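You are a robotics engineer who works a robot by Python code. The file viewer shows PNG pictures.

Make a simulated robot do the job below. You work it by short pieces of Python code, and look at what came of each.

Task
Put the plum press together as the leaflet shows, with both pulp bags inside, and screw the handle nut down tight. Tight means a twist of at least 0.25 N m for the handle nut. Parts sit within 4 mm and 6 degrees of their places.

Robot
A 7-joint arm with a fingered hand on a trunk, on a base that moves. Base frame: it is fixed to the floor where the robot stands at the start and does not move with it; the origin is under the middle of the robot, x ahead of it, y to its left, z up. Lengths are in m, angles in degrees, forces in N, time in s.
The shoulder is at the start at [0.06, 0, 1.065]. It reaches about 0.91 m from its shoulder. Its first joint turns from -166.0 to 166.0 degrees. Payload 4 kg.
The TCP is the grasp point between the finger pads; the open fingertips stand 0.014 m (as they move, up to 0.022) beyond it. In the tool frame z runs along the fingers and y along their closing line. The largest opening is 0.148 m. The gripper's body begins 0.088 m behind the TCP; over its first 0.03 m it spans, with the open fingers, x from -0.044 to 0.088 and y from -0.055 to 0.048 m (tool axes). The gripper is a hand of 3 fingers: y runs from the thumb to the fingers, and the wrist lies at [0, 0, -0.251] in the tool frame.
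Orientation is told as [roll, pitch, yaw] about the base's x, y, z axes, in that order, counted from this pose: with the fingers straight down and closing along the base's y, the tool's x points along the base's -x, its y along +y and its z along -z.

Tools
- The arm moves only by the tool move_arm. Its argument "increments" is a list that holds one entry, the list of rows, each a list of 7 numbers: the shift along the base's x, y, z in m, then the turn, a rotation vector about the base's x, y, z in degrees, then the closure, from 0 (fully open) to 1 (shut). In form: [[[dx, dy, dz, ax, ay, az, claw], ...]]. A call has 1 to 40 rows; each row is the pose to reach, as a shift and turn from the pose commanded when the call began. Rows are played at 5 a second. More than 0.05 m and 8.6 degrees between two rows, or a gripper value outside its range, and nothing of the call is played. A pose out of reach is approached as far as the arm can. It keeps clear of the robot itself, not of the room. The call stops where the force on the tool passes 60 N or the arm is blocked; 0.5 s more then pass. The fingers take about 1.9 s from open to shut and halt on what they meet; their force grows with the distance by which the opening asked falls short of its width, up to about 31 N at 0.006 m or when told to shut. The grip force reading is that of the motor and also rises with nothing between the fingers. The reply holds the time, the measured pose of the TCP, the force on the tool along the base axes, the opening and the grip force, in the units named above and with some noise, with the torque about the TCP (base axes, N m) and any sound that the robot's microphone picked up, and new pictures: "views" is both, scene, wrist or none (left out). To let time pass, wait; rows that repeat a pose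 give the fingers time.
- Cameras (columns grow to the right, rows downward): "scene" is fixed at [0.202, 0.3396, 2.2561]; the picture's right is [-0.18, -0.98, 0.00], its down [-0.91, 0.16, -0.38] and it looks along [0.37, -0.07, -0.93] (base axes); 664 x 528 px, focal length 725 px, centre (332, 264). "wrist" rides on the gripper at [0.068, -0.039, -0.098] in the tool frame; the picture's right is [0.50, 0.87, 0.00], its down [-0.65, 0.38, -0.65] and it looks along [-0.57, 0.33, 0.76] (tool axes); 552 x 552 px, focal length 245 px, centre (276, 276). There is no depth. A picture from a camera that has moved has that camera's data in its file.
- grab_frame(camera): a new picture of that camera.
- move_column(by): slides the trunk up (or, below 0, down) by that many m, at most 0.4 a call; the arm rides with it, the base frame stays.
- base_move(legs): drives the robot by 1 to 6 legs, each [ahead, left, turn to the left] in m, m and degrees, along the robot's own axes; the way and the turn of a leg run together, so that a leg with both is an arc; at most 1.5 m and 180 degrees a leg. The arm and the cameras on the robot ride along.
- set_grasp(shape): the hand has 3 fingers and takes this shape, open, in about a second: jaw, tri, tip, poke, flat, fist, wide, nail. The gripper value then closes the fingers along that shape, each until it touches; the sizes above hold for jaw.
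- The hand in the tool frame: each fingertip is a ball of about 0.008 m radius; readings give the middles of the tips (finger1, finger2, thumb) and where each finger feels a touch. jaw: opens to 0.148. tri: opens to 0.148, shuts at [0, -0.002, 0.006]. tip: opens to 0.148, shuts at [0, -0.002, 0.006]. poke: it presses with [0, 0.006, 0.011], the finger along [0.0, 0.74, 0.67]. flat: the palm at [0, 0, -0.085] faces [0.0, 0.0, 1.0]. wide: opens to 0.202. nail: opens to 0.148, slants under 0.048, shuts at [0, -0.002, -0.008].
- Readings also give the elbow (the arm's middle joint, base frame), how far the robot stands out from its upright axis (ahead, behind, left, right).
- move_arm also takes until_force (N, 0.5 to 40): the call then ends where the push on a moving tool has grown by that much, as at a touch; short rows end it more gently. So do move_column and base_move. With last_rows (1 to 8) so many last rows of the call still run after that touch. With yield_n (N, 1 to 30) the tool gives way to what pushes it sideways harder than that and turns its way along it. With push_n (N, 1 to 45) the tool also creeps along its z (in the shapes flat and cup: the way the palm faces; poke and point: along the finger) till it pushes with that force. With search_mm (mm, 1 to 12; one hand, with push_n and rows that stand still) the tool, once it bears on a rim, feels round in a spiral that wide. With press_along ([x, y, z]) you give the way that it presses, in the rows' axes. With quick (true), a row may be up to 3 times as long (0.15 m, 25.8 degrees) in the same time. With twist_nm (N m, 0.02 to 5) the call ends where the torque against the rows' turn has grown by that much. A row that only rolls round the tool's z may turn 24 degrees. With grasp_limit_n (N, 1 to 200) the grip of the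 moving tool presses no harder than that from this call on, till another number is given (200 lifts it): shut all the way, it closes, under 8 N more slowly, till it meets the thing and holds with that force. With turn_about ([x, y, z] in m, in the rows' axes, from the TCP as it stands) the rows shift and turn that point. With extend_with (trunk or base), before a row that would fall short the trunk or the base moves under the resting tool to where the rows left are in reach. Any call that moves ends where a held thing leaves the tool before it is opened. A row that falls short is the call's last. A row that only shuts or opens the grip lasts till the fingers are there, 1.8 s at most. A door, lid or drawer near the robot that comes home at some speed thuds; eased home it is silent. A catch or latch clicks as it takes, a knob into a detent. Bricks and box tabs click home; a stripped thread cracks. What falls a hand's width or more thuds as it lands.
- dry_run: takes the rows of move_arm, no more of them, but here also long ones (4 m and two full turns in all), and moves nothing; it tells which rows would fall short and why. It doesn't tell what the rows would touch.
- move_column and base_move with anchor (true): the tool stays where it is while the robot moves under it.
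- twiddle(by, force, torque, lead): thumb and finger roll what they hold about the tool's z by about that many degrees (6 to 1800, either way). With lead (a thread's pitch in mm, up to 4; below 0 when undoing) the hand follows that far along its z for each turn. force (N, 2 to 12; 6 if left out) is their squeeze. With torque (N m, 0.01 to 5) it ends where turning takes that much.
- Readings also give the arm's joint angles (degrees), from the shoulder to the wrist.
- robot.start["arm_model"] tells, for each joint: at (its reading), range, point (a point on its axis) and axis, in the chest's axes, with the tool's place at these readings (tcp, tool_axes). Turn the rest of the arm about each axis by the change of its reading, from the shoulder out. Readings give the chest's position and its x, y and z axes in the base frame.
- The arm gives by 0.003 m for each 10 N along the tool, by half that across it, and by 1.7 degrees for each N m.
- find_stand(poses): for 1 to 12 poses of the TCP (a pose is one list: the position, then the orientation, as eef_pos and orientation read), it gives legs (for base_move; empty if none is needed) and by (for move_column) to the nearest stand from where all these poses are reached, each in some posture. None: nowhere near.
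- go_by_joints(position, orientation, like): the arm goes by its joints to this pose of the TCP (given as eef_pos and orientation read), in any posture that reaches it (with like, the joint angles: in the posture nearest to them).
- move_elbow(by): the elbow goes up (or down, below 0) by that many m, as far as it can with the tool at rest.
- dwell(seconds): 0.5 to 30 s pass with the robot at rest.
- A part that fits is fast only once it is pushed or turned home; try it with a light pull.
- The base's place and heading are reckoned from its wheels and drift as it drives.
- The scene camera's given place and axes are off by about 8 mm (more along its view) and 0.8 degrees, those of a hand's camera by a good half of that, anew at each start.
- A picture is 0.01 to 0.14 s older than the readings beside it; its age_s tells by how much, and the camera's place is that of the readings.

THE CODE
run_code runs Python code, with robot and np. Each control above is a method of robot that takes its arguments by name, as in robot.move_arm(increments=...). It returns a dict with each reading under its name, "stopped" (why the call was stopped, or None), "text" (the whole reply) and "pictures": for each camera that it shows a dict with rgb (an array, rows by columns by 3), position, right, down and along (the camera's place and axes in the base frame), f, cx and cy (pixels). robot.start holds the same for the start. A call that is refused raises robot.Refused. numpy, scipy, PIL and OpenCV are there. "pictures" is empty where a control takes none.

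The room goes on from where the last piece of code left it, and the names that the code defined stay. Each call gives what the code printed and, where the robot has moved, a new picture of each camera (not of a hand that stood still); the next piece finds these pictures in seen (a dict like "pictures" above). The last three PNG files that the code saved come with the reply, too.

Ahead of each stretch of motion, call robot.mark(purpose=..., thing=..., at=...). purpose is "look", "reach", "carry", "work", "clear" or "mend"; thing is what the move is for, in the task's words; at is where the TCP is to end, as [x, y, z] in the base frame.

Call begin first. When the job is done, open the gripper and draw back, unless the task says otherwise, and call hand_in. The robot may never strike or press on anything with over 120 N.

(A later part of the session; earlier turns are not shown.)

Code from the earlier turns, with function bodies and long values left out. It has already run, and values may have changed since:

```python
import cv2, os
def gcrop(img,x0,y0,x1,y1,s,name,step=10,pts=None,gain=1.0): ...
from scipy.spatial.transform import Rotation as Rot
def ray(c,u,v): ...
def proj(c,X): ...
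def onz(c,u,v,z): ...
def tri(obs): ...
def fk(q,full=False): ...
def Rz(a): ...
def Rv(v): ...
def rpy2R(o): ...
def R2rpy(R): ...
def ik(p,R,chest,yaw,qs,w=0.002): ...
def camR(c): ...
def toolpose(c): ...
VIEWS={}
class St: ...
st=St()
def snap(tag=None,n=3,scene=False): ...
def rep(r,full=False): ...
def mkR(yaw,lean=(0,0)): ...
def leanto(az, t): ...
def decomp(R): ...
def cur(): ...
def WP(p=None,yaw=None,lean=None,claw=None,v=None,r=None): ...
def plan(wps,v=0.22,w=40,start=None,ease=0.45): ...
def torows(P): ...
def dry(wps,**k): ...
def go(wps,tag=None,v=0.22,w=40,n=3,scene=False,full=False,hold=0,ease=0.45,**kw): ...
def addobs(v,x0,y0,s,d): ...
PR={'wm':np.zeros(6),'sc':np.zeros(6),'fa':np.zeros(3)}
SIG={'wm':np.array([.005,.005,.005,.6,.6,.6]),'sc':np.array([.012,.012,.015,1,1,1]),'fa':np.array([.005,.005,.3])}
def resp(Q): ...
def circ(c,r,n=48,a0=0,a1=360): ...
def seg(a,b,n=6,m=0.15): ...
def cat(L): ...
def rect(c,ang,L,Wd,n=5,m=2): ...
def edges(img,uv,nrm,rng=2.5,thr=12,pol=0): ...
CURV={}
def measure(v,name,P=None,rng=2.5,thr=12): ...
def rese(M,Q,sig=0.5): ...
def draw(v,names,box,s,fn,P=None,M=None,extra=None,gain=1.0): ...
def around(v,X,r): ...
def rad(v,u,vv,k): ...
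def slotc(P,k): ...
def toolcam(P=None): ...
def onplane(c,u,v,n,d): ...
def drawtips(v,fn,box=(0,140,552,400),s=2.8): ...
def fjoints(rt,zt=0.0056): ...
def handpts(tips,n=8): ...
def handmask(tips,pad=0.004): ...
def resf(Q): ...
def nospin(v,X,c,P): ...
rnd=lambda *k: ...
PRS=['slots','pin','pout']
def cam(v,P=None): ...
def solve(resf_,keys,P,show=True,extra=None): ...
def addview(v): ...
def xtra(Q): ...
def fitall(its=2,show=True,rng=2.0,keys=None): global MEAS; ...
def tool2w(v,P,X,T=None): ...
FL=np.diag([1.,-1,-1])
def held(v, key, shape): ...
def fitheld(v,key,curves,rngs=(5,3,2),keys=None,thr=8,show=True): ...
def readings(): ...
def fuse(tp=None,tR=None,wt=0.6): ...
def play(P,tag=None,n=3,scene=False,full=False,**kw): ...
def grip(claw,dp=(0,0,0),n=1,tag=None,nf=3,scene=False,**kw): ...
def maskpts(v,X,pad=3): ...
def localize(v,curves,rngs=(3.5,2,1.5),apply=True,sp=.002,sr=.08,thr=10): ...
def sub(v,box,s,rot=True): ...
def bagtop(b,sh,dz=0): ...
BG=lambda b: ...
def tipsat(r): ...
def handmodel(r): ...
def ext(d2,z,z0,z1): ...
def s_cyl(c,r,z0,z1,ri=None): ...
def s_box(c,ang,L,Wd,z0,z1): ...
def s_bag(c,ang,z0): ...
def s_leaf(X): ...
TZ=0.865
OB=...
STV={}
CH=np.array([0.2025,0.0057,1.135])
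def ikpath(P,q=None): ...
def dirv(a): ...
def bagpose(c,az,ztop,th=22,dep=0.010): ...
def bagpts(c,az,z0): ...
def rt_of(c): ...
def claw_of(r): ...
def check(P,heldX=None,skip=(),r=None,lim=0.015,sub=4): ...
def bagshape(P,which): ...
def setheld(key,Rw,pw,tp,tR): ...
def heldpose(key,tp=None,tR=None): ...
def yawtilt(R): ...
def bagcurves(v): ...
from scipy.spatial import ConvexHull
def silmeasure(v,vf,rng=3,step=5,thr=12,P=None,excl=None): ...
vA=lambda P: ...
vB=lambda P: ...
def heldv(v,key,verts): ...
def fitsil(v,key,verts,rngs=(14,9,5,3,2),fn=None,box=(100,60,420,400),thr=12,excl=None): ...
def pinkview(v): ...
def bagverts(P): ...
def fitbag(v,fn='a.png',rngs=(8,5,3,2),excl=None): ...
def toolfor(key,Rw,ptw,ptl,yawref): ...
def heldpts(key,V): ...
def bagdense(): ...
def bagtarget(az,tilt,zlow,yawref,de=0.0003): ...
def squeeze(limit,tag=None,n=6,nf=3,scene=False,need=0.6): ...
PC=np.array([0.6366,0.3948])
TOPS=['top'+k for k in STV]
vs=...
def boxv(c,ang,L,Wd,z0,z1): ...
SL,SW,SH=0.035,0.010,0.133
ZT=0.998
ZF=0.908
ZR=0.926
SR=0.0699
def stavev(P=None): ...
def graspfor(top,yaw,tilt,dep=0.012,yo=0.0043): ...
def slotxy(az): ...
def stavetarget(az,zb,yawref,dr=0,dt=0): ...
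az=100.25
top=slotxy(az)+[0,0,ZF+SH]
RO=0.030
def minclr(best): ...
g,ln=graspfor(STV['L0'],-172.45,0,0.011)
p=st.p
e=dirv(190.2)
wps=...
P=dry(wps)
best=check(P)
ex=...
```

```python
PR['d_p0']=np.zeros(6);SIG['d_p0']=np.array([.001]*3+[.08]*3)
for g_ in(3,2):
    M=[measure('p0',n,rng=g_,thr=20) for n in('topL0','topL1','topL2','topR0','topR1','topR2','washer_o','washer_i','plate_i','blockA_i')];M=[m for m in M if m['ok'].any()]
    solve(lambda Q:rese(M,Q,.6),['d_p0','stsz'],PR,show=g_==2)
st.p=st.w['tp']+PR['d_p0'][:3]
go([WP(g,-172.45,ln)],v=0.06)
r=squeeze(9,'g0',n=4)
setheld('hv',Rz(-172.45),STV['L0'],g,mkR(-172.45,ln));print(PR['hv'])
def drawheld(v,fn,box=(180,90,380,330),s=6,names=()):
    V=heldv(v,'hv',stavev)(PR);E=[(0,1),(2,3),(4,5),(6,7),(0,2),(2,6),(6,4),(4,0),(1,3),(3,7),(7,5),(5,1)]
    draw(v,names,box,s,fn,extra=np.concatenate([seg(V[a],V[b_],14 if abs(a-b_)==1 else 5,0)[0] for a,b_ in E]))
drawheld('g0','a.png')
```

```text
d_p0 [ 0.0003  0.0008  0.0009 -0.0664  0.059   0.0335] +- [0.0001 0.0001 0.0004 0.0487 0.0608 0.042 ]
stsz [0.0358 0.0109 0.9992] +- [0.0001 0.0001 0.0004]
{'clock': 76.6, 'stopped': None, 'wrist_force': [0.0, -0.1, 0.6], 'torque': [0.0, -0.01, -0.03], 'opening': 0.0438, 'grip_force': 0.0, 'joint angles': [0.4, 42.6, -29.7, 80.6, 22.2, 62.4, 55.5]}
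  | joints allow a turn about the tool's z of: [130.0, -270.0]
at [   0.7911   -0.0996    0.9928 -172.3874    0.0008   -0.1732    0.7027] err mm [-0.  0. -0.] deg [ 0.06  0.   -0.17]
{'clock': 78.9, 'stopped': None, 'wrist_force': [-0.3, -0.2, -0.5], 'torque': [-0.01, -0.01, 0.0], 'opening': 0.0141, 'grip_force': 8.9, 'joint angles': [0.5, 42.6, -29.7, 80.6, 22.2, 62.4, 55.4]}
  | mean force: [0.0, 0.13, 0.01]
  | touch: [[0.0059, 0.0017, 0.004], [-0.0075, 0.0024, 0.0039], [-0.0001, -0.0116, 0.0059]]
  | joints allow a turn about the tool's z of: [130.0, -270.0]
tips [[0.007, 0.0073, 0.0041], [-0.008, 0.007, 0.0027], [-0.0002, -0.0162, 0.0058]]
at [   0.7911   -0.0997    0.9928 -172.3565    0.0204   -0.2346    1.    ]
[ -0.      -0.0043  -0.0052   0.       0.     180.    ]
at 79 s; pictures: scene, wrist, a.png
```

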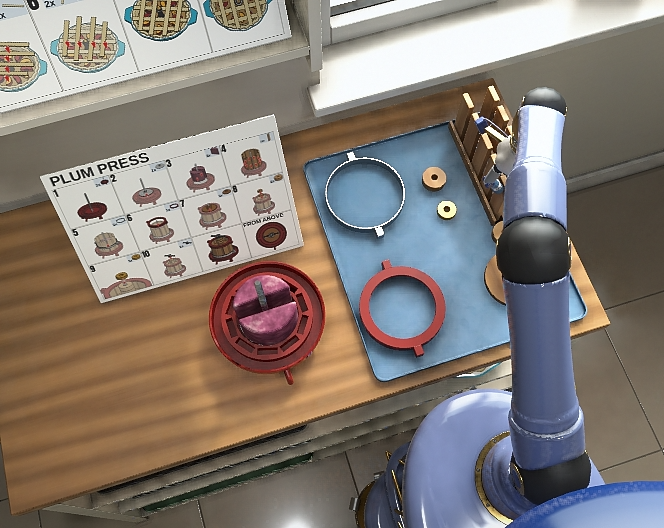

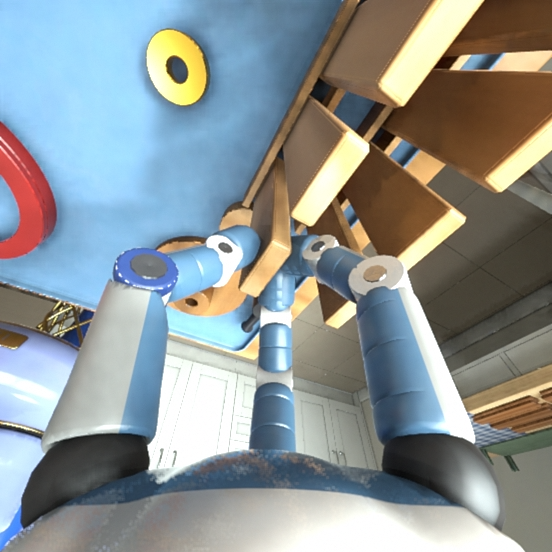

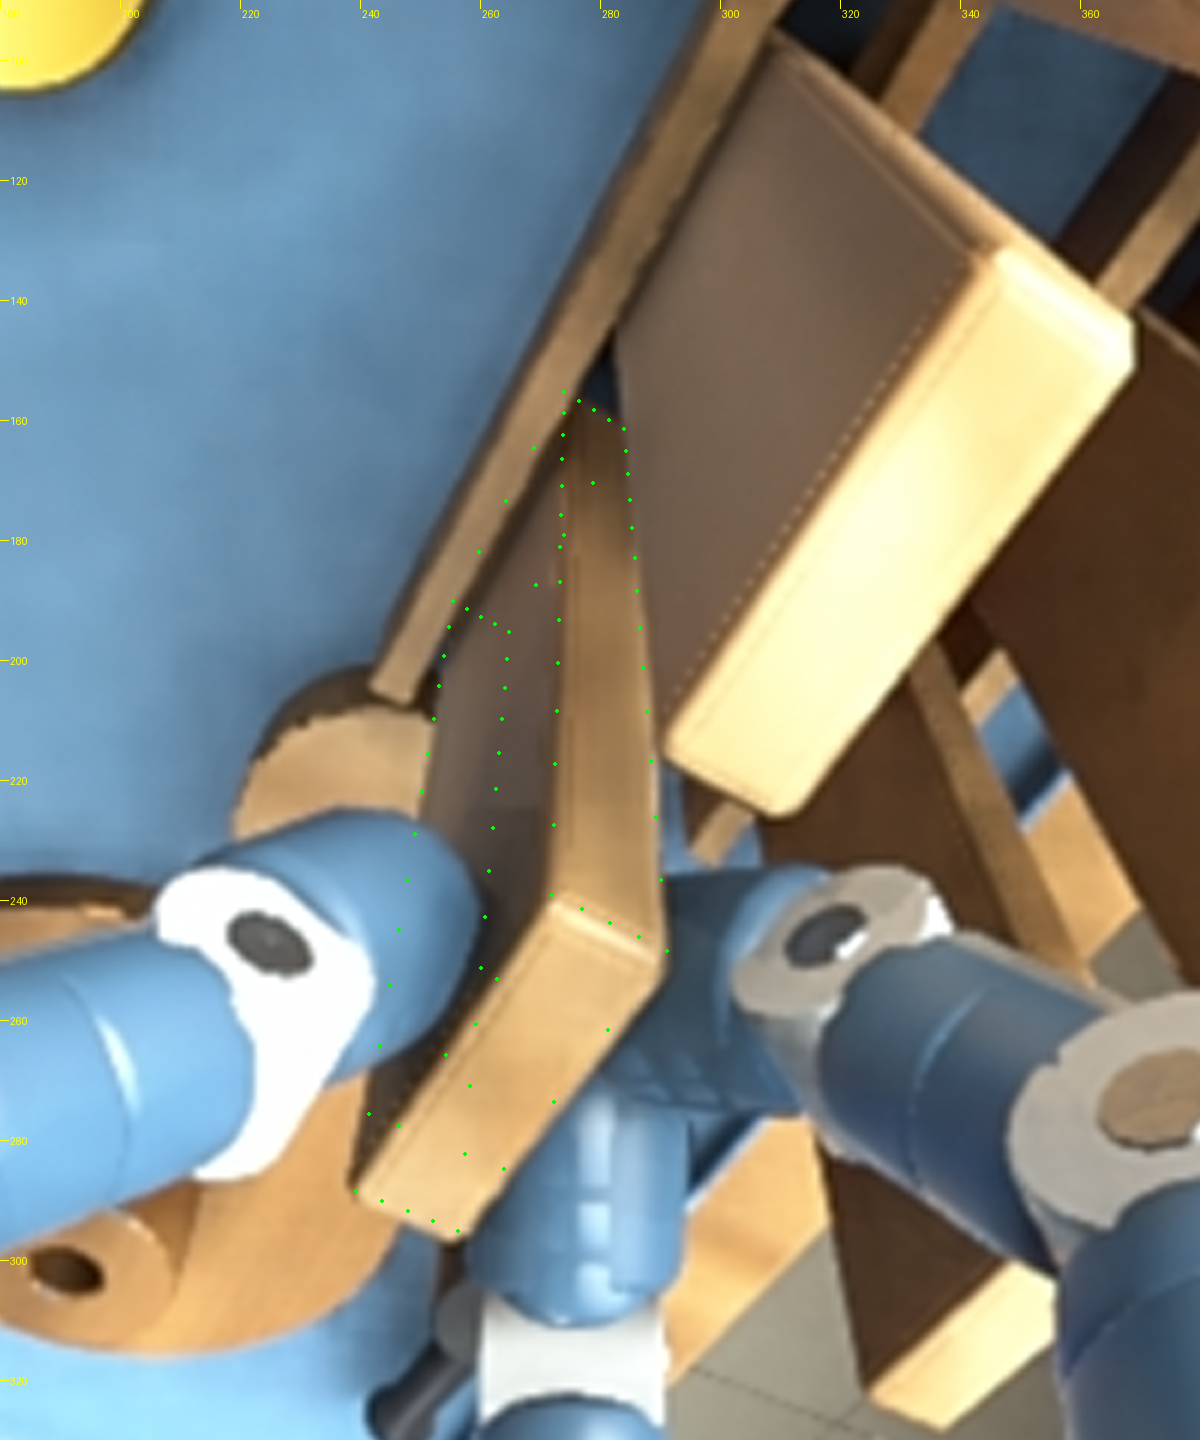

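```python
robot.mark(purpose='carry',thing='stave',at=(slotxy(64.25)+[0,0,1.035]).tolist())
del OB['stL0']
p=st.p.copy()
go([WP(p+[0,0,.045],v=.08,r=.008),WP(p+[-0.012,0.10,.07],-178,v=.18)],'h0',n=4);print(st.last['fingertips'])
drawheld('h0','a.png')
```

```text
{'clock': 81.1, 'stopped': None, 'wrist_force': [-0.3, -0.7, 0.2], 'torque': [-0.01, -0.01, 0.02], 'opening': 0.0135, 'grip_force': 8.8, 'joint angles': [-13.0, 34.3, -32.3, 81.9, 18.3, 69.1, 73.9]}
  | touch: [[0.0074, 0.0002, 0.0046], [-0.0085, -0.0006, 0.0053], [0.0003, -0.0122, 0.006]]
  | joints allow a turn about the tool's z of: [120.0, -290.0]
at [   0.7789    0.0001    1.0633 -178.1947   -0.201    -0.1637    1.    ] err mm [-0.2 -0.2  0.6] deg [-0.19 -0.22  0.07]
[[0.0067, 0.0055, 0.0042], [-0.0091, 0.0061, 0.0042], [0.0, -0.0164, 0.006]]
at 81 s; pictures: scene, wrist, a.png
```

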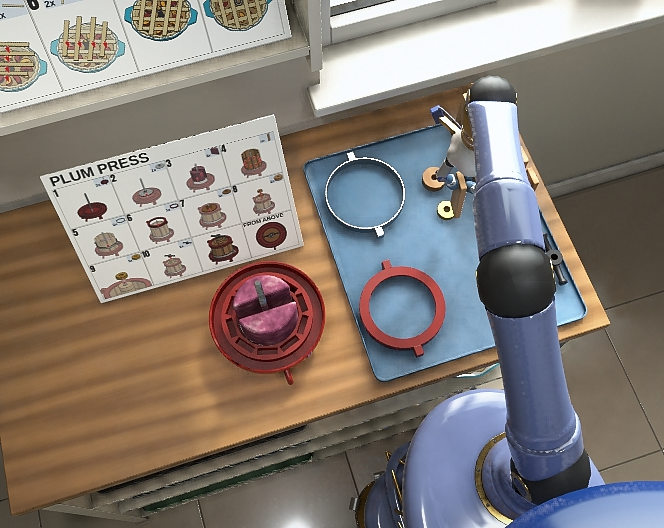

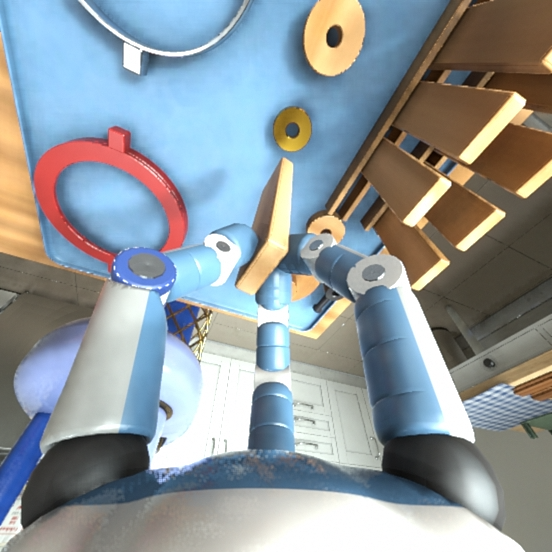

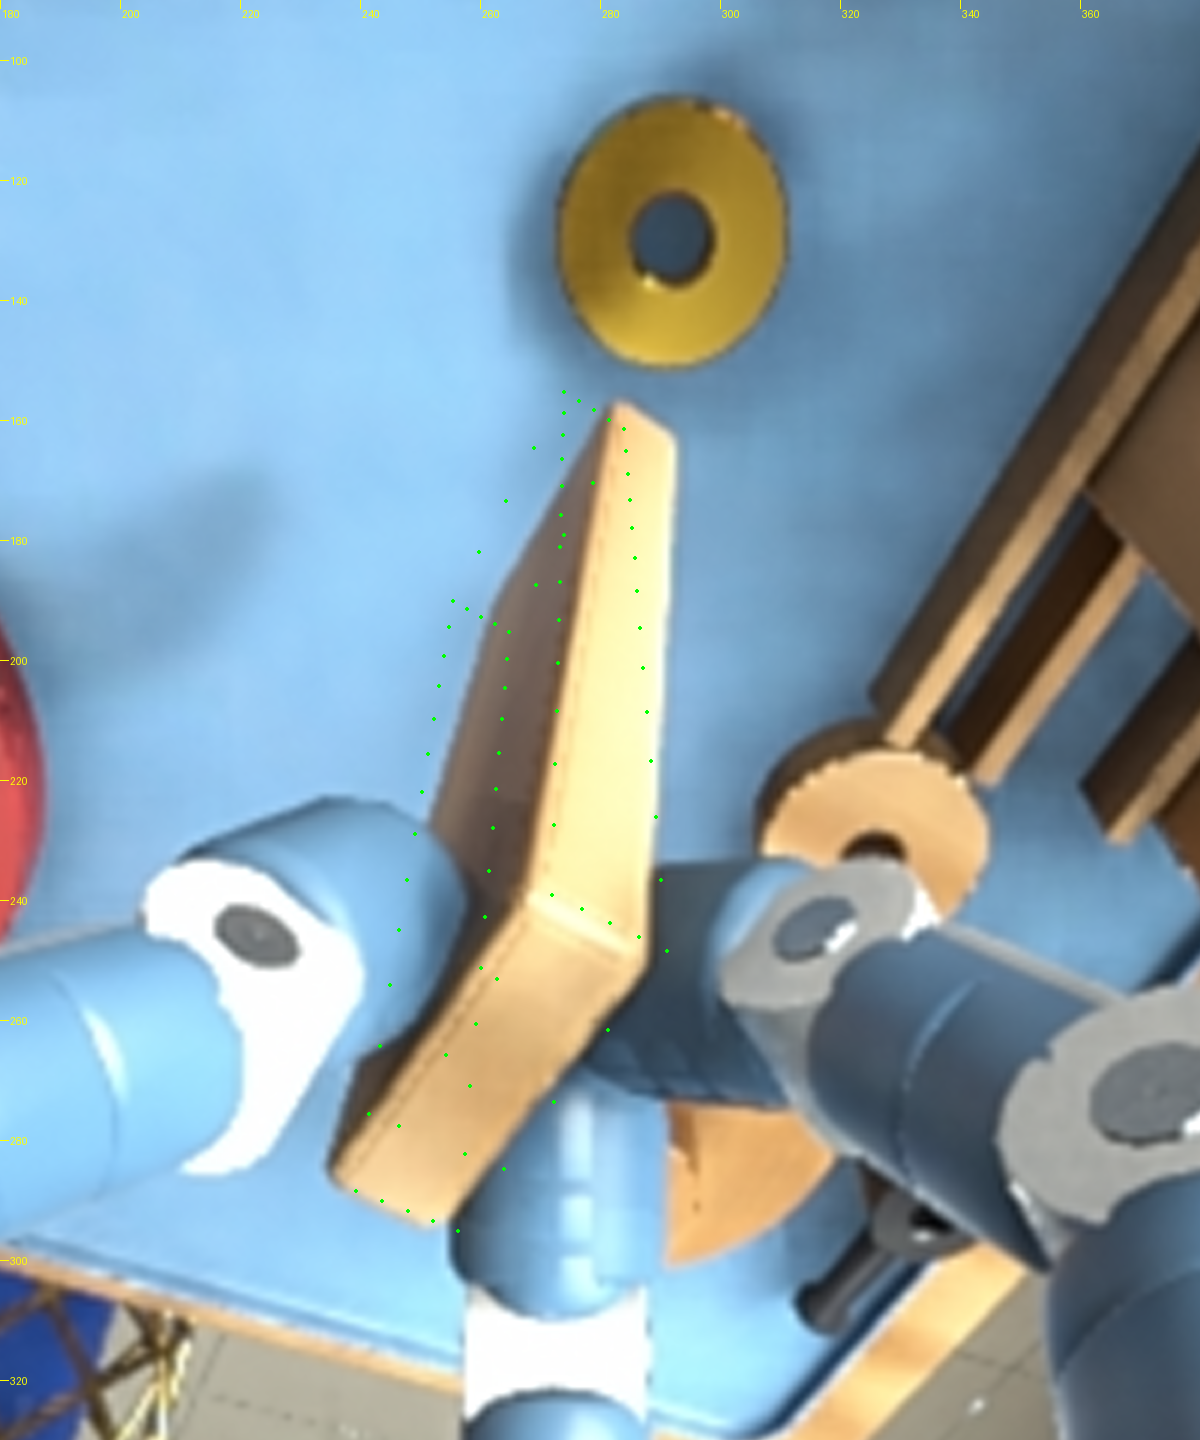

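```python
PR['stm']=np.array([SL,SW,SH,0.001])
def stavev(P=None):
    L,W_,H,c=(P or PR)['stm'];V=[]
    for sx in(-1,1):
        for sy in(-1,1):
            for z,sz in((0,-1),(-H,1)):
                V+=[[sx*L/2,sy*(W_/2-c),z+sz*c],[sx*(L/2-c),sy*W_/2,z+sz*c],[sx*(L/2-c),sy*(W_/2-c),z]]
    return np.array(V)
def onemask(tips,k,pad=0.002):
    tc=toolcam();X,rr=handpts(tips,14);m=np.zeros((552,552),np.uint8);n=len(X)//3
    for x,r in zip(X[k*n:(k+1)*n],rr[k*n:(k+1)*n]):
        d=x-tc['position'];d/=np.linalg.norm(d);a=np.cross(d,[0,0,1]);a/=np.linalg.norm(a);b=np.cross(d,a)
        c=np.array([x+(r+pad)*(a*np.cos(t)+b*np.sin(t)) for t in np.linspace(0,6.28,16)])
        cv2.fillConvexPoly(m,proj(tc,c).round().astype(np.int32),1)
    return m>0
def perturb(h,rv,dp=(0,0,0),piv=(0,-0.004,0.005)):
    R=Rv(rv);return np.r_[R@(h[:3]-piv)+piv+dp,np.degrees(Rot.from_matrix(R@Rv(h[3:])).as_rotvec())]
def silscore(v,vf,P,ex,G):
    u=proj(cam(v,P),vf(P));h=ConvexHull(u).vertices;a=u[h];b=u[np.roll(h,-1)];L=np.linalg.norm(b-a,axis=1);cs=np.r_[0,np.cumsum(L)]
    s=np.arange(1,cs[-1],2.5);k=np.searchsorted(cs,s)-1;t=(b-a)[k]/L[k][:,None];x=a[k]+t*(s-cs[k])[:,None];n=np.stack([t[:,1],-t[:,0]],1)
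    i=np.clip(x.round().astype(int),0,551);ok=~ex[i[:,1],i[:,0]]
    g=np.linalg.norm(G[0][i[:,1],i[:,0]]*n[:,:1]+G[1][i[:,1],i[:,0]]*n[:,1:],axis=1)
    return np.minimum(g[ok],18).mean()
def fitstave(v,fn='a.png',search=True,keys=None,names=(),box=None):
    ex=onemask(VIEWS[v]['tips'],2,0.003);vf=heldv(v,'hv',stavev);a=cv2.GaussianBlur(np.float32(VIEWS[v]['rgb']),(0,0),1.3)
    G=(cv2.Sobel(a,-1,1,0)/8,cv2.Sobel(a,-1,0,1)/8);h0=PR['hv'].copy()
    if search:
        Rs=Rv(h0[3:])@FL;best=(-1,)
        for rx in np.arange(-7,7.1,.7):
            for ry in np.arange(-4,4.1,1):
                for dy in(-.001,0,.001):
                    Q=dict(PR);Q['hv']=perturb(h0,Rs@[rx,ry,0],(0,dy,0));s=silscore(v,vf,Q,ex,G)
                    if s>best[0]:best=(s,Q['hv'])
        PR['hv']=best[1]
    h1=PR['hv'].copy();ax=(Rv(h1[3:])@FL)[:,2]
    for i,g_ in enumerate((3,2,1.5,1.5)):
        M=[silmeasure(v,vf,g_,2.5,8,excl=ex)];hb=PR['hv'].copy();PR['dv']=np.zeros(6)
        def rf(Q):
            Q=dict(Q);Q['hv']=perturb(hb,Q['dv'][3:],Q['dv'][:3]);return rese(M,Q,.5)
        solve(rf,['dv']+(keys or []),PR,show=keys if i==3 and keys else False,extra=lambda Q:np.array([((perturb(hb,Q['dv'][3:],Q['dv'][:3])[:3]-h0[:3])@ax)/.0006]))
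        PR['hv']=perturb(hb,PR['dv'][3:],PR['dv'][:3])
    pw,Rw=heldpose('hv');print('stave fit n',M[0]['ok'].sum(),'med %.2f'%np.median(np.abs(rese(M,PR,1))),'hv',PR['hv'][:3],'axis in tool',np.degrees((Rv(PR['hv'][3:])@FL)[:2,2]).round(1),'| bottom',pw-Rw[:,2]*SH,'yaw %.1f'%yawtilt(Rw)[0],'tilt',yawtilt(Rw)[1].round(1))
    u=proj(cam(v),vf(PR));c=(u.min(0)+u.max(0))/2;hh=max(110,(u.max(0)-u.min(0)).max()/2+30)
    if fn:draw(v,[M[0]['name']]+list(names),box or (c[0]-100,c[1]-hh,c[0]+100,c[1]+hh),4.5,fn)
fitstave('h0',keys=None);fitstave('h0',search=False,keys=['stm'])
```

```text
stave fit n 100 med 0.19 hv [-0.0015 -0.0061 -0.0061] axis in tool [-2.3 -3.4] | bottom [ 0.7831 -0.0021  0.9368] yaw 176.9 tilt [-2.5  3.6]
stm [0.037  0.0119 0.1313 0.0017] +- [0.0007 0.0003 0.0038 0.0004]
stave fit n 106 med 0.10 hv [-0.0011 -0.0064 -0.0061] axis in tool [-1.9 -3.6] | bottom [ 0.7826 -0.0023  0.9368] yaw -179.0 tilt [-2.1  3.8]
at 81 s; pictures: a.png
```

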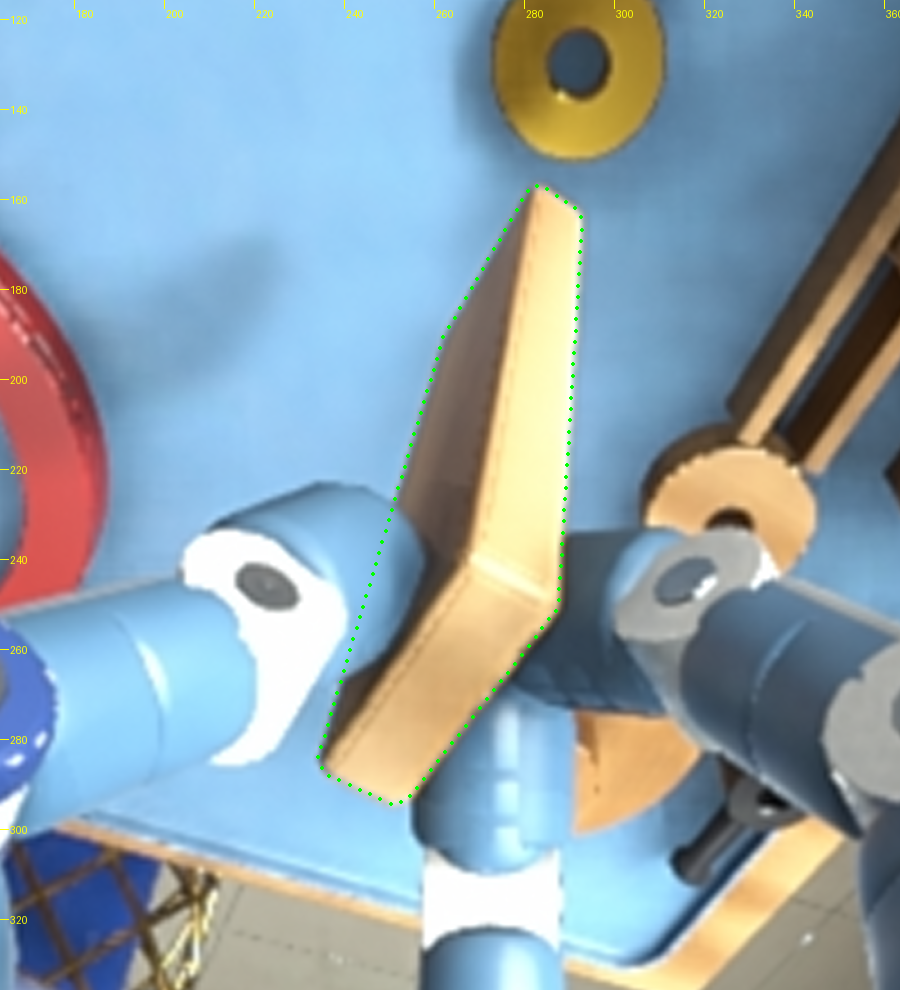

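```python
localize('h0',['washer_o','washer_i','blockB_o','blockB_i','ring_o','ring_i','topL1','topL2'],sp=.001)
localize('g0',['washer_o','washer_i','topL1','topR1','topR2'],apply=False,sp=.001)
gcrop(VIEWS['g0']['rgb'],275,85,385,240,9,'a.png',pts=proj(cam('g0'),(lambda P:(P.update(stm=np.array([.036,.011,.133,.001])),stavev(P))[1])(dict(PR))@Rz(7.55).T+[*PR['sL1'][:2],0.999]))
gcrop(VIEWS['h0']['rgb'],355,70,535,240,8,'b.png',pts=np.concatenate([proj(cam('h0'),(lambda P:(P.update(stm=np.array([.036,.011,.133,.001])),stavev(P))[1])(dict(PR))@Rz(7.55).T+[*PR['s'+k][:2],0.999]) for k in('L1','L2')]))
```

```text
d_h0 [-0.0007  0.0001  0.0002 -0.0463  0.0179 -0.0287] +- [0.0002 0.0002 0.0002 0.0639 0.049  0.0373]
{'washer_o': (24, 0.48), 'washer_i': (12, 0.65), 'blockB_o': (18, 0.41), 'blockB_i': (12, 0.52), 'ring_o': (15, 0.08), 'ring_i': (17, 0.44), 'topL1': (18, 0.16), 'topL2': (18, 0.18)}
d_g0 [-0.0006  0.0006 -0.0002 -0.0814 -0.1131 -0.0342] +- [0.0001 0.0001 0.0002 0.051  0.0617 0.0588]
{'washer_o': (24, 0.44), 'washer_i': (12, 1.06), 'topL1': (18, 0.21), 'topR1': (10, 0.37), 'topR2': (10, 0.42)}
at 81 s; pictures: a.png, b.png
```

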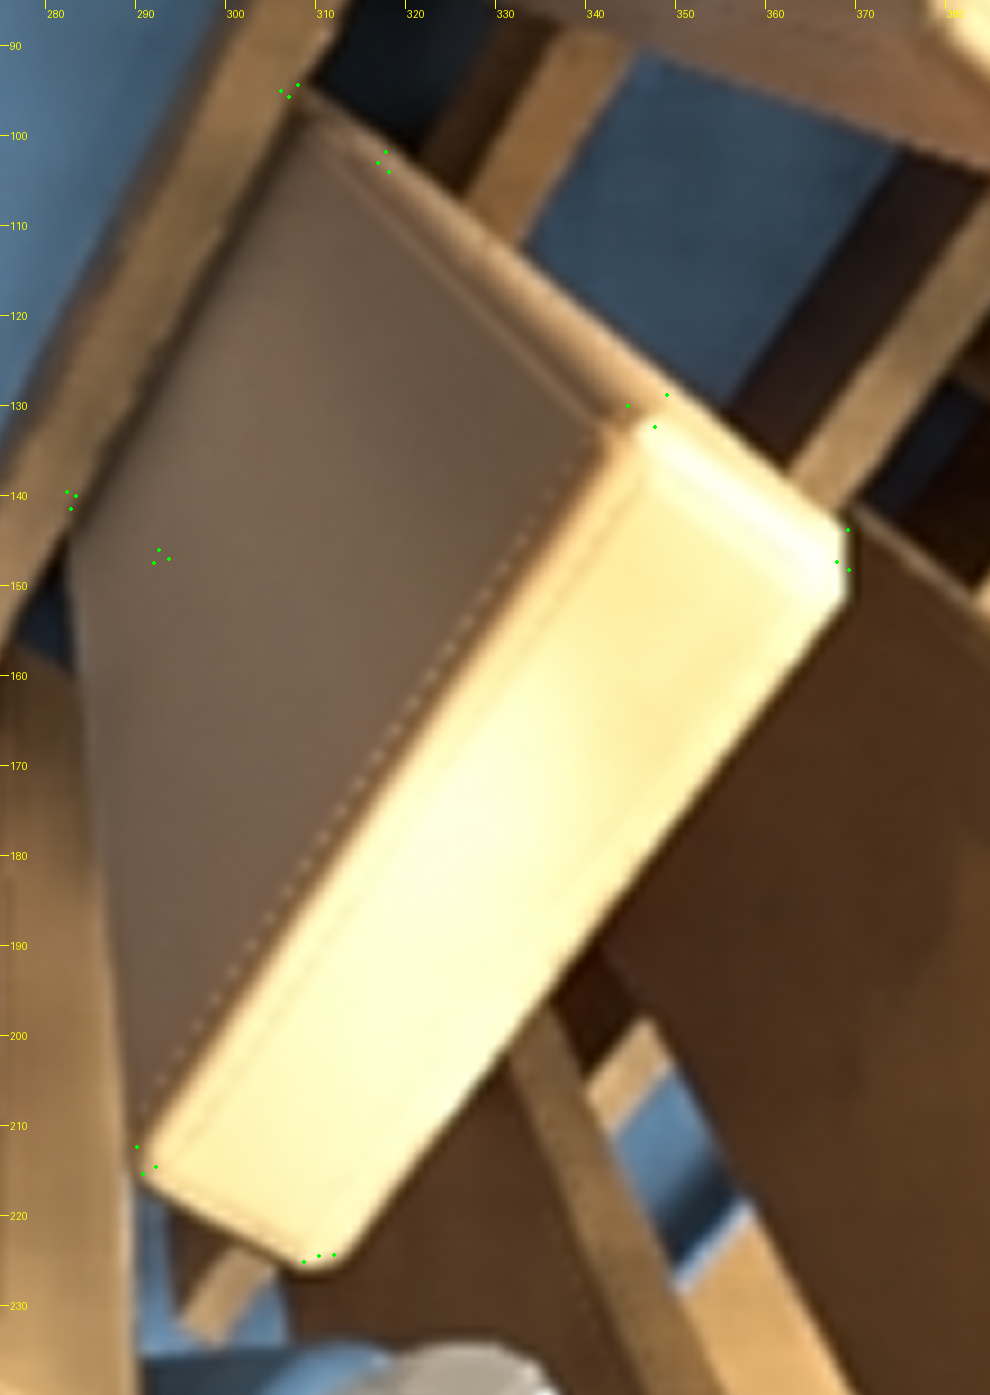

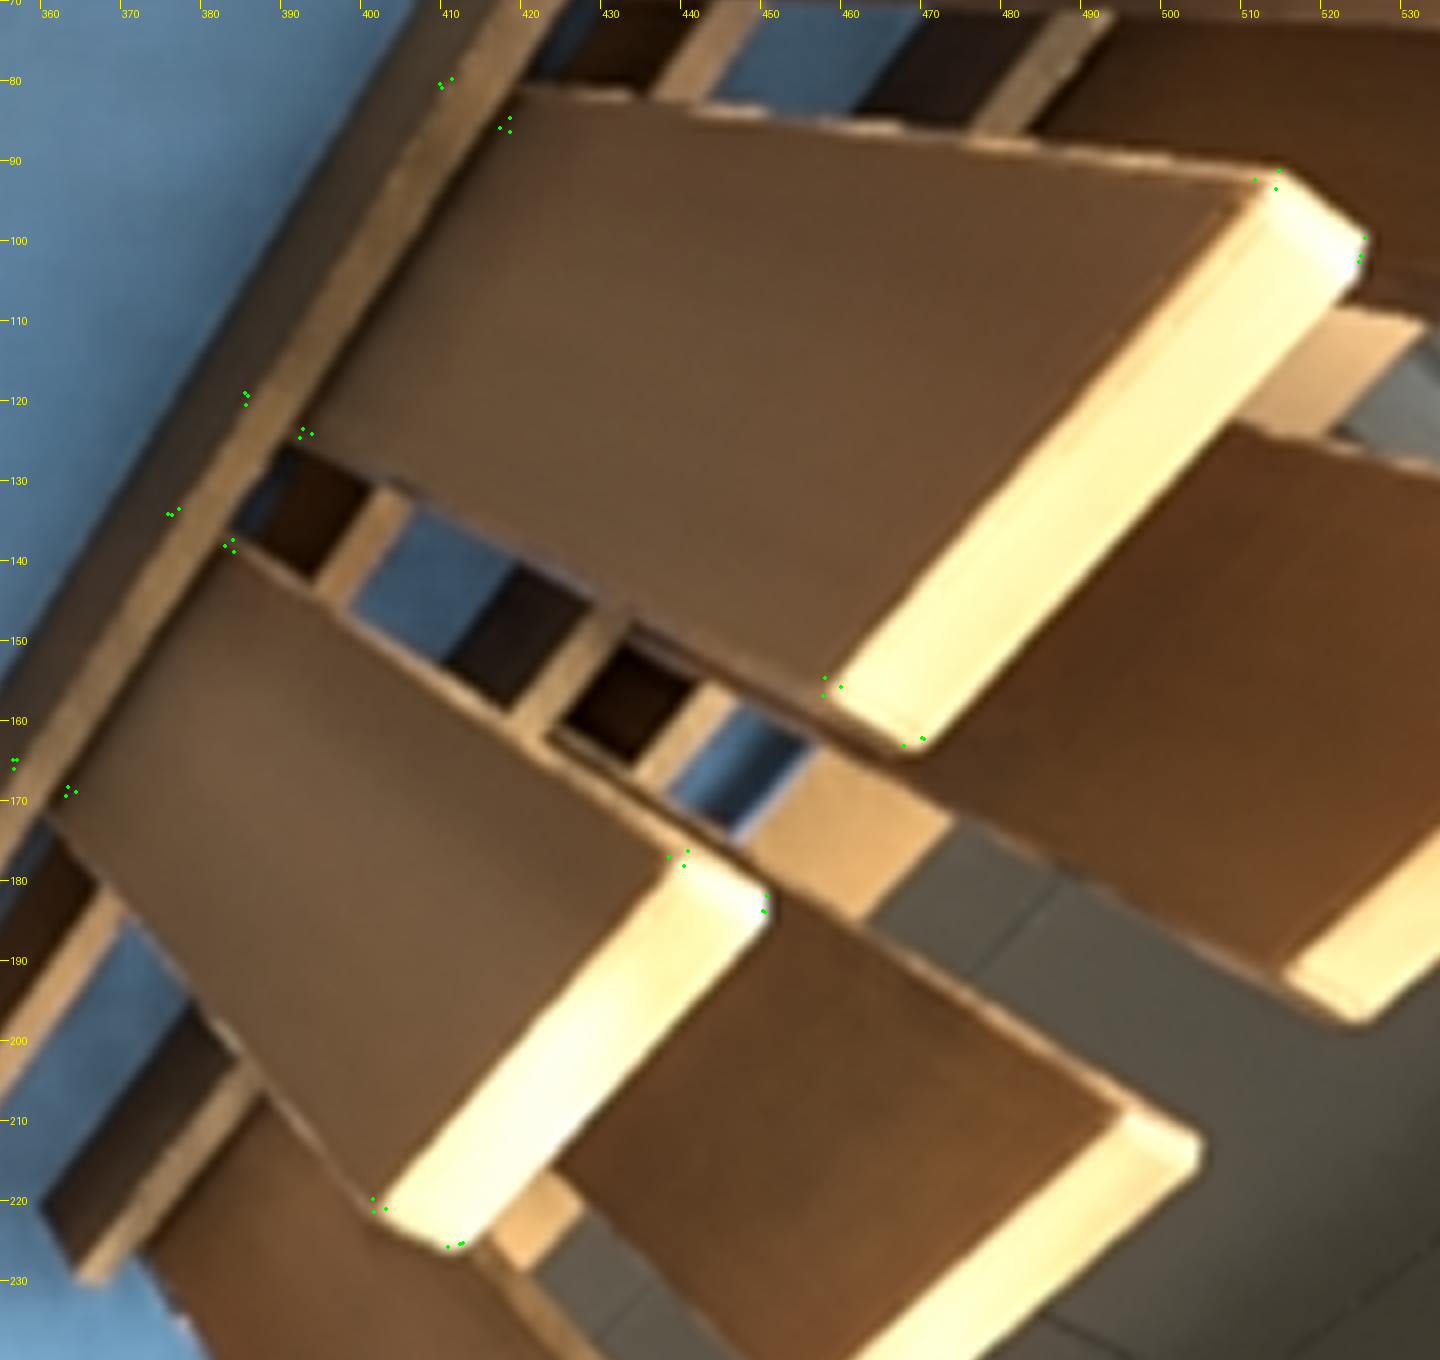

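```python
PR['stm']=np.array([0.0367,0.0117,0.133,0.0015]);SL,SW=0.0365,0.0116
STD=np.concatenate([boxv([0,0],0,SL,SW,z,z)[::2] for z in np.linspace(-SH,0,12)]+[boxv([0,0],0,1e-6,SW,z,z)[::2] for z in np.linspace(-SH,0,6)])
fitstave('h0',search=False,fn=None)
az=64.25
fp,fy,fl=stavetarget(az,ZR+0.008,-206);print(fp,fy,fl)
def around_(a,r,zb,yaw,lean):
    R=mkR(yaw,lean);b=heldpts('hv',np.array([[0,0,-SH]]))[0];return np.r_[PC,zb]+dirv(a)*r-R@b
wps=[WP(around_(-45,.16,.95,-195,fl),-195,fl,r=.05),WP(around_(0,.104,.948,-200,fl),-200,r=.03,v=.15),WP(around_(36,.088,.944,fy,fl),fy,r=.02,v=.12),WP(fp+dirv(az)*.004+[0,0,.006],v=.08,r=.01),WP(fp,v=.04)]
P=dry(wps);best=check(P,heldpts('hv',STD),r=.014);ikpath(P)
```

```text
stave fit n 106 med 0.10 hv [-0.001  -0.0064 -0.0061] axis in tool [-1.7 -3.7] | bottom [ 0.7816 -0.0024  0.937 ] yaw -179.3 tilt [-1.9  3.9]
[0.6652 0.452  1.0605] -204.62018345463204 [4.0332 0.0081]
19 every row is in reach
fingertips at the last pose, as now bent (base frame): [[0.67, 0.444, 1.055], [0.655, 0.45, 1.055], [0.673, 0.468, 1.055]]
clear: {'slotring/held': (8.0, 18.0), 'bagF/held': (8.0, 18.0)} rows 19
q min [-54.  33. -32.  50.  18.  69.  75.   0.   0.] 
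q max [-14.1  50.5 -29.8  83.2  26.4  81.6 149.    0.    0. ]
at 81 s; pictures: scene, wrist
```

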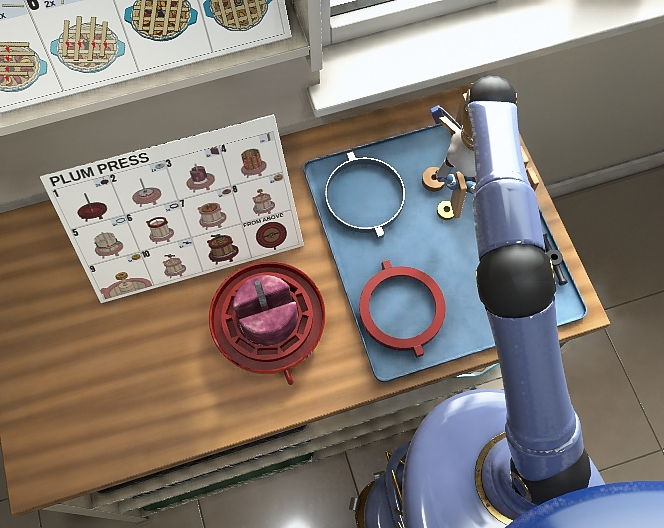

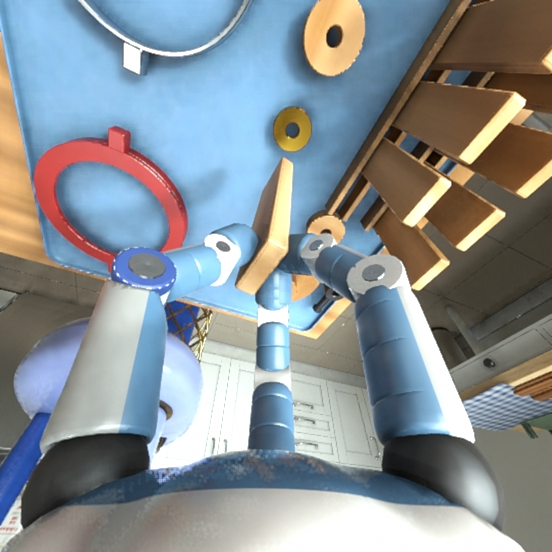

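```python
PLACED={}
def pressmask(v,heldon=True):
    VIEWS[v]['mask']=VIEWS[v]['hm'].copy()
    maskpts(v,bagpts(PC,10.5,0.914),2);maskpts(v,bagpts([0.6352,0.3933],188.5,0.913),2)
    for a in PLACED:maskpts(v,boxv(slotxy(a),a+90,SL+.001,SW+.001,ZR,ZF+SH),3)
    if heldon:maskpts(v,heldv(v,'hv',stavev)(PR),3)
def slotlook(v,az,fn='a.png',search=True):
    fitstave(v,None,search);pressmask(v);localize(v,PRS,sp=.0012)
    pw,Rw=heldpose('hv');b=pw-Rw[:,2]*SH-slotxy(az);ya,tl=yawtilt(Rw)
    o=dict(dr=b@dirv(az)*1e3,dt=b@dirv(az+90)*1e3,z=(b[2]-ZR)*1e3,yaw=(ya-az-90+180)%360-180,tr=tl@dirv(az)[:2],tt=tl@dirv(az+90)[:2])
    print('slot %.0f:'%az,{k:round(float(x),1) for k,x in o.items()})
    if fn:
        M=silmeasure(v,heldv(v,'hv',stavev));u=proj(cam(v),np.array([pw,pw-Rw[:,2]*SH]));c=u.mean(0);hh=max(115,abs(u[0,1]-u[1,1])/2+60)
        draw(v,[M['name']]+PRS,(c[0]-110,c[1]-hh-15,c[0]+110,c[1]+hh-15),4.5,fn)
    return o
play(P,'i0',n=5,scene=True);print(st.last['fingertips'])
o=slotlook('i0',az)
```

```text
{'clock': 85.3, 'stopped': None, 'wrist_force': [0.0, 0.1, -0.2], 'torque': [0.01, 0.0, 0.04], 'opening': 0.0135, 'grip_force': 9.1, 'joint angles': [-54.2, 46.8, -30.4, 60.1, 25.7, 75.9, 148.4]}
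  | touch: [[0.0069, 0.0001, 0.006], [-0.0091, -0.0011, 0.0051], [0.0003, -0.0115, 0.0058]]
  | joints allow a turn about the tool's z of: [30.0, -350.0]
at [   0.6659    0.4519    1.0598 -204.6757    4.1166   -0.0268    1.    ] err mm [ 0.7 -0.1 -0.7] deg [-0.06  0.08 -0.03]
[[0.0067, 0.0055, 0.0042], [-0.0088, 0.0047, 0.0036], [0.0, -0.0164, 0.006]]
stave fit n 109 med 0.20 hv [-0.0007 -0.0067 -0.0068] axis in tool [-2.8 -3.6] | bottom [0.6706 0.457  0.934 ] yaw 154.5 tilt [-1.1  0.3]
d_i0 [-0.0001  0.0005 -0.0005  0.01    0.0005 -0.0146] +- [0.0002 0.0002 0.0004 0.0773 0.0786 0.0706]
{'slots': (47, 0.1), 'pin': (5, 0.09), 'pout': (24, 0.1)}
slot 64: {'dr': 1.3, 'dt': -3.3, 'z': 7.5, 'yaw': 0.3, 'tr': -0.2, 'tt': 1.1}
at 85 s; pictures: scene, wrist, a.png
```

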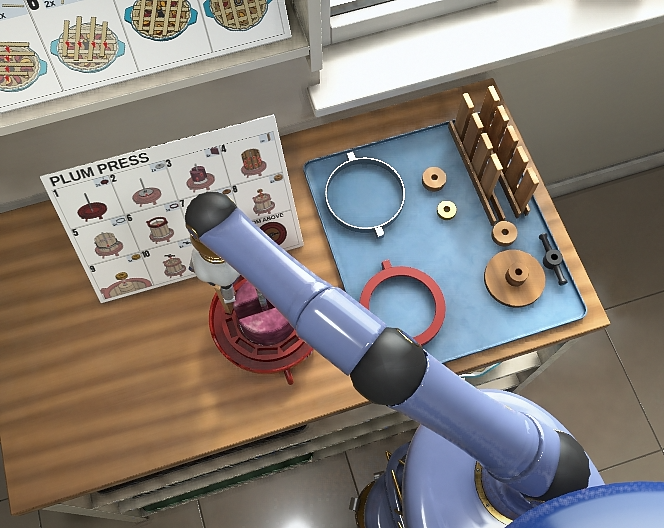

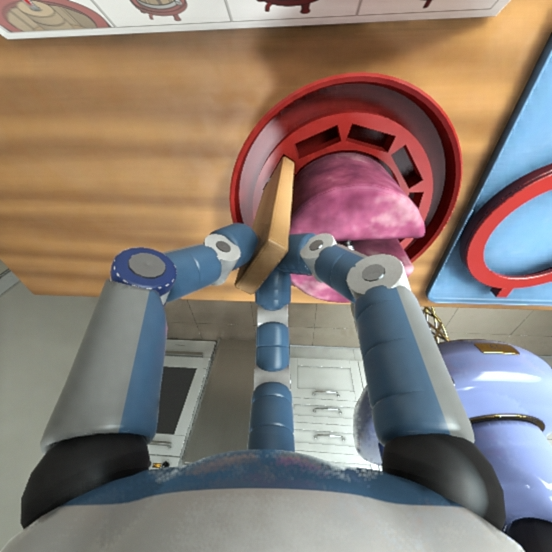

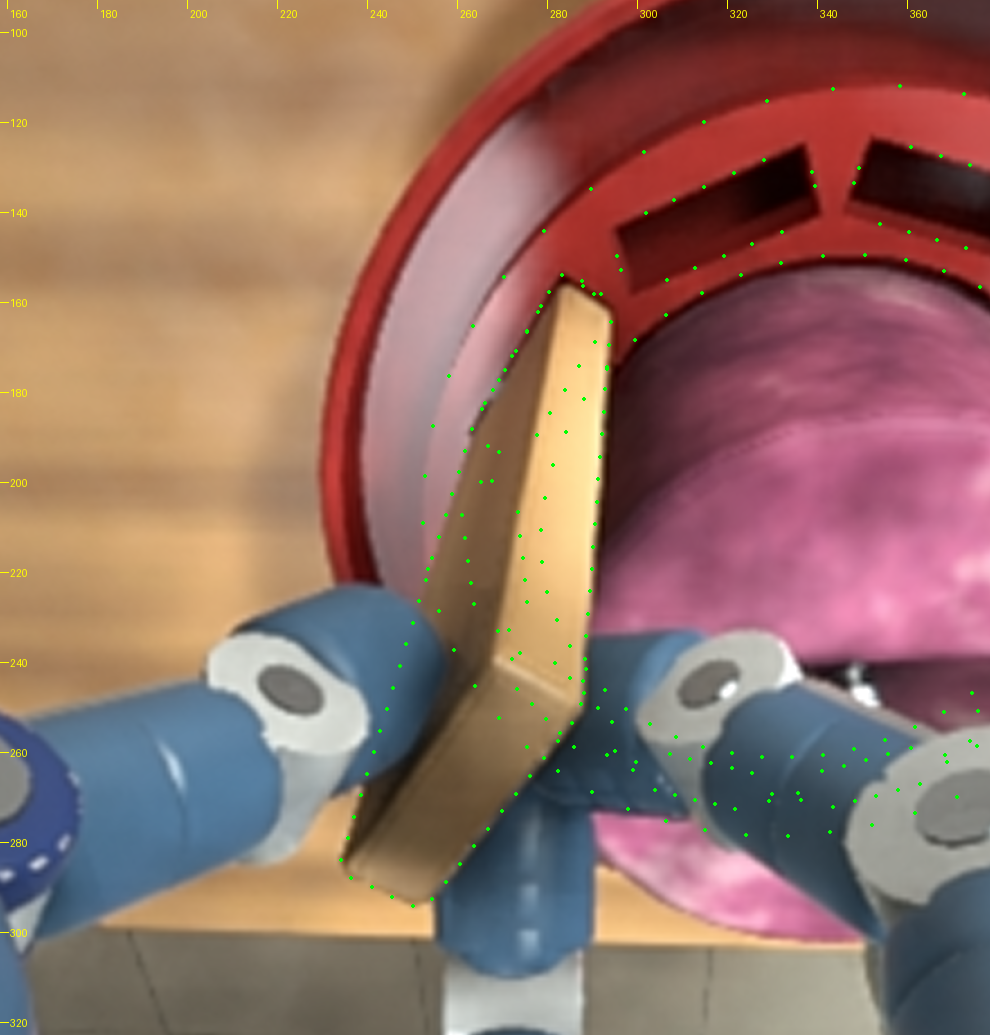

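```python
fp,fy,fl=stavetarget(az,ZR+0.003,-206)
go([WP(fp,fy,fl)],'i0b',v=.02,n=5,ease=.2);print(st.last['fingertips'])
o=slotlook('i0b',az,search=False)
```

```text
{'clock': 86.2, 'stopped': None, 'wrist_force': [-0.2, 0.5, -0.4], 'torque': [0.01, 0.01, -0.03], 'opening': 0.0135, 'grip_force': 8.9, 'joint angles': [-53.6, 47.1, -29.9, 60.2, 26.3, 76.1, 148.1]}
  | touch: [[0.0073, -0.0005, 0.0045], [-0.0096, 0.0003, 0.005], [-0.0006, -0.0122, 0.0058]]
  | joints allow a turn about the tool's z of: [30.0, -350.0]
at [   0.6646    0.4518    1.0545 -204.8957    4.3946    0.9703    1.    ] err mm [-0.  -0.1 -0.3] deg [ 0.09 -0.06 -0.1 ]
[[0.0067, 0.0055, 0.0042], [-0.0088, 0.0047, 0.0036], [0.0, -0.0164, 0.006]]
stave fit n 105 med 0.20 hv [-0.0003 -0.007  -0.0076] axis in tool [-4.  -3.1] | bottom [0.6706 0.4573 0.9295] yaw 154.9 tilt [-1.4  0.1]
d_i0b [ 0.0001 -0.0004  0.0002 -0.012  -0.0005  0.0085] +- [0.0002 0.0002 0.0004 0.0773 0.0789 0.0699]
{'slots': (45, 0.1), 'pin': (3, 0.16), 'pout': (24, 0.12)}
slot 64: {'dr': 0.8, 'dt': -3.8, 'z': 3.7, 'yaw': 0.7, 'tr': -0.5, 'tt': 1.3}
at 86 s; pictures: scene, wrist, a.png
```

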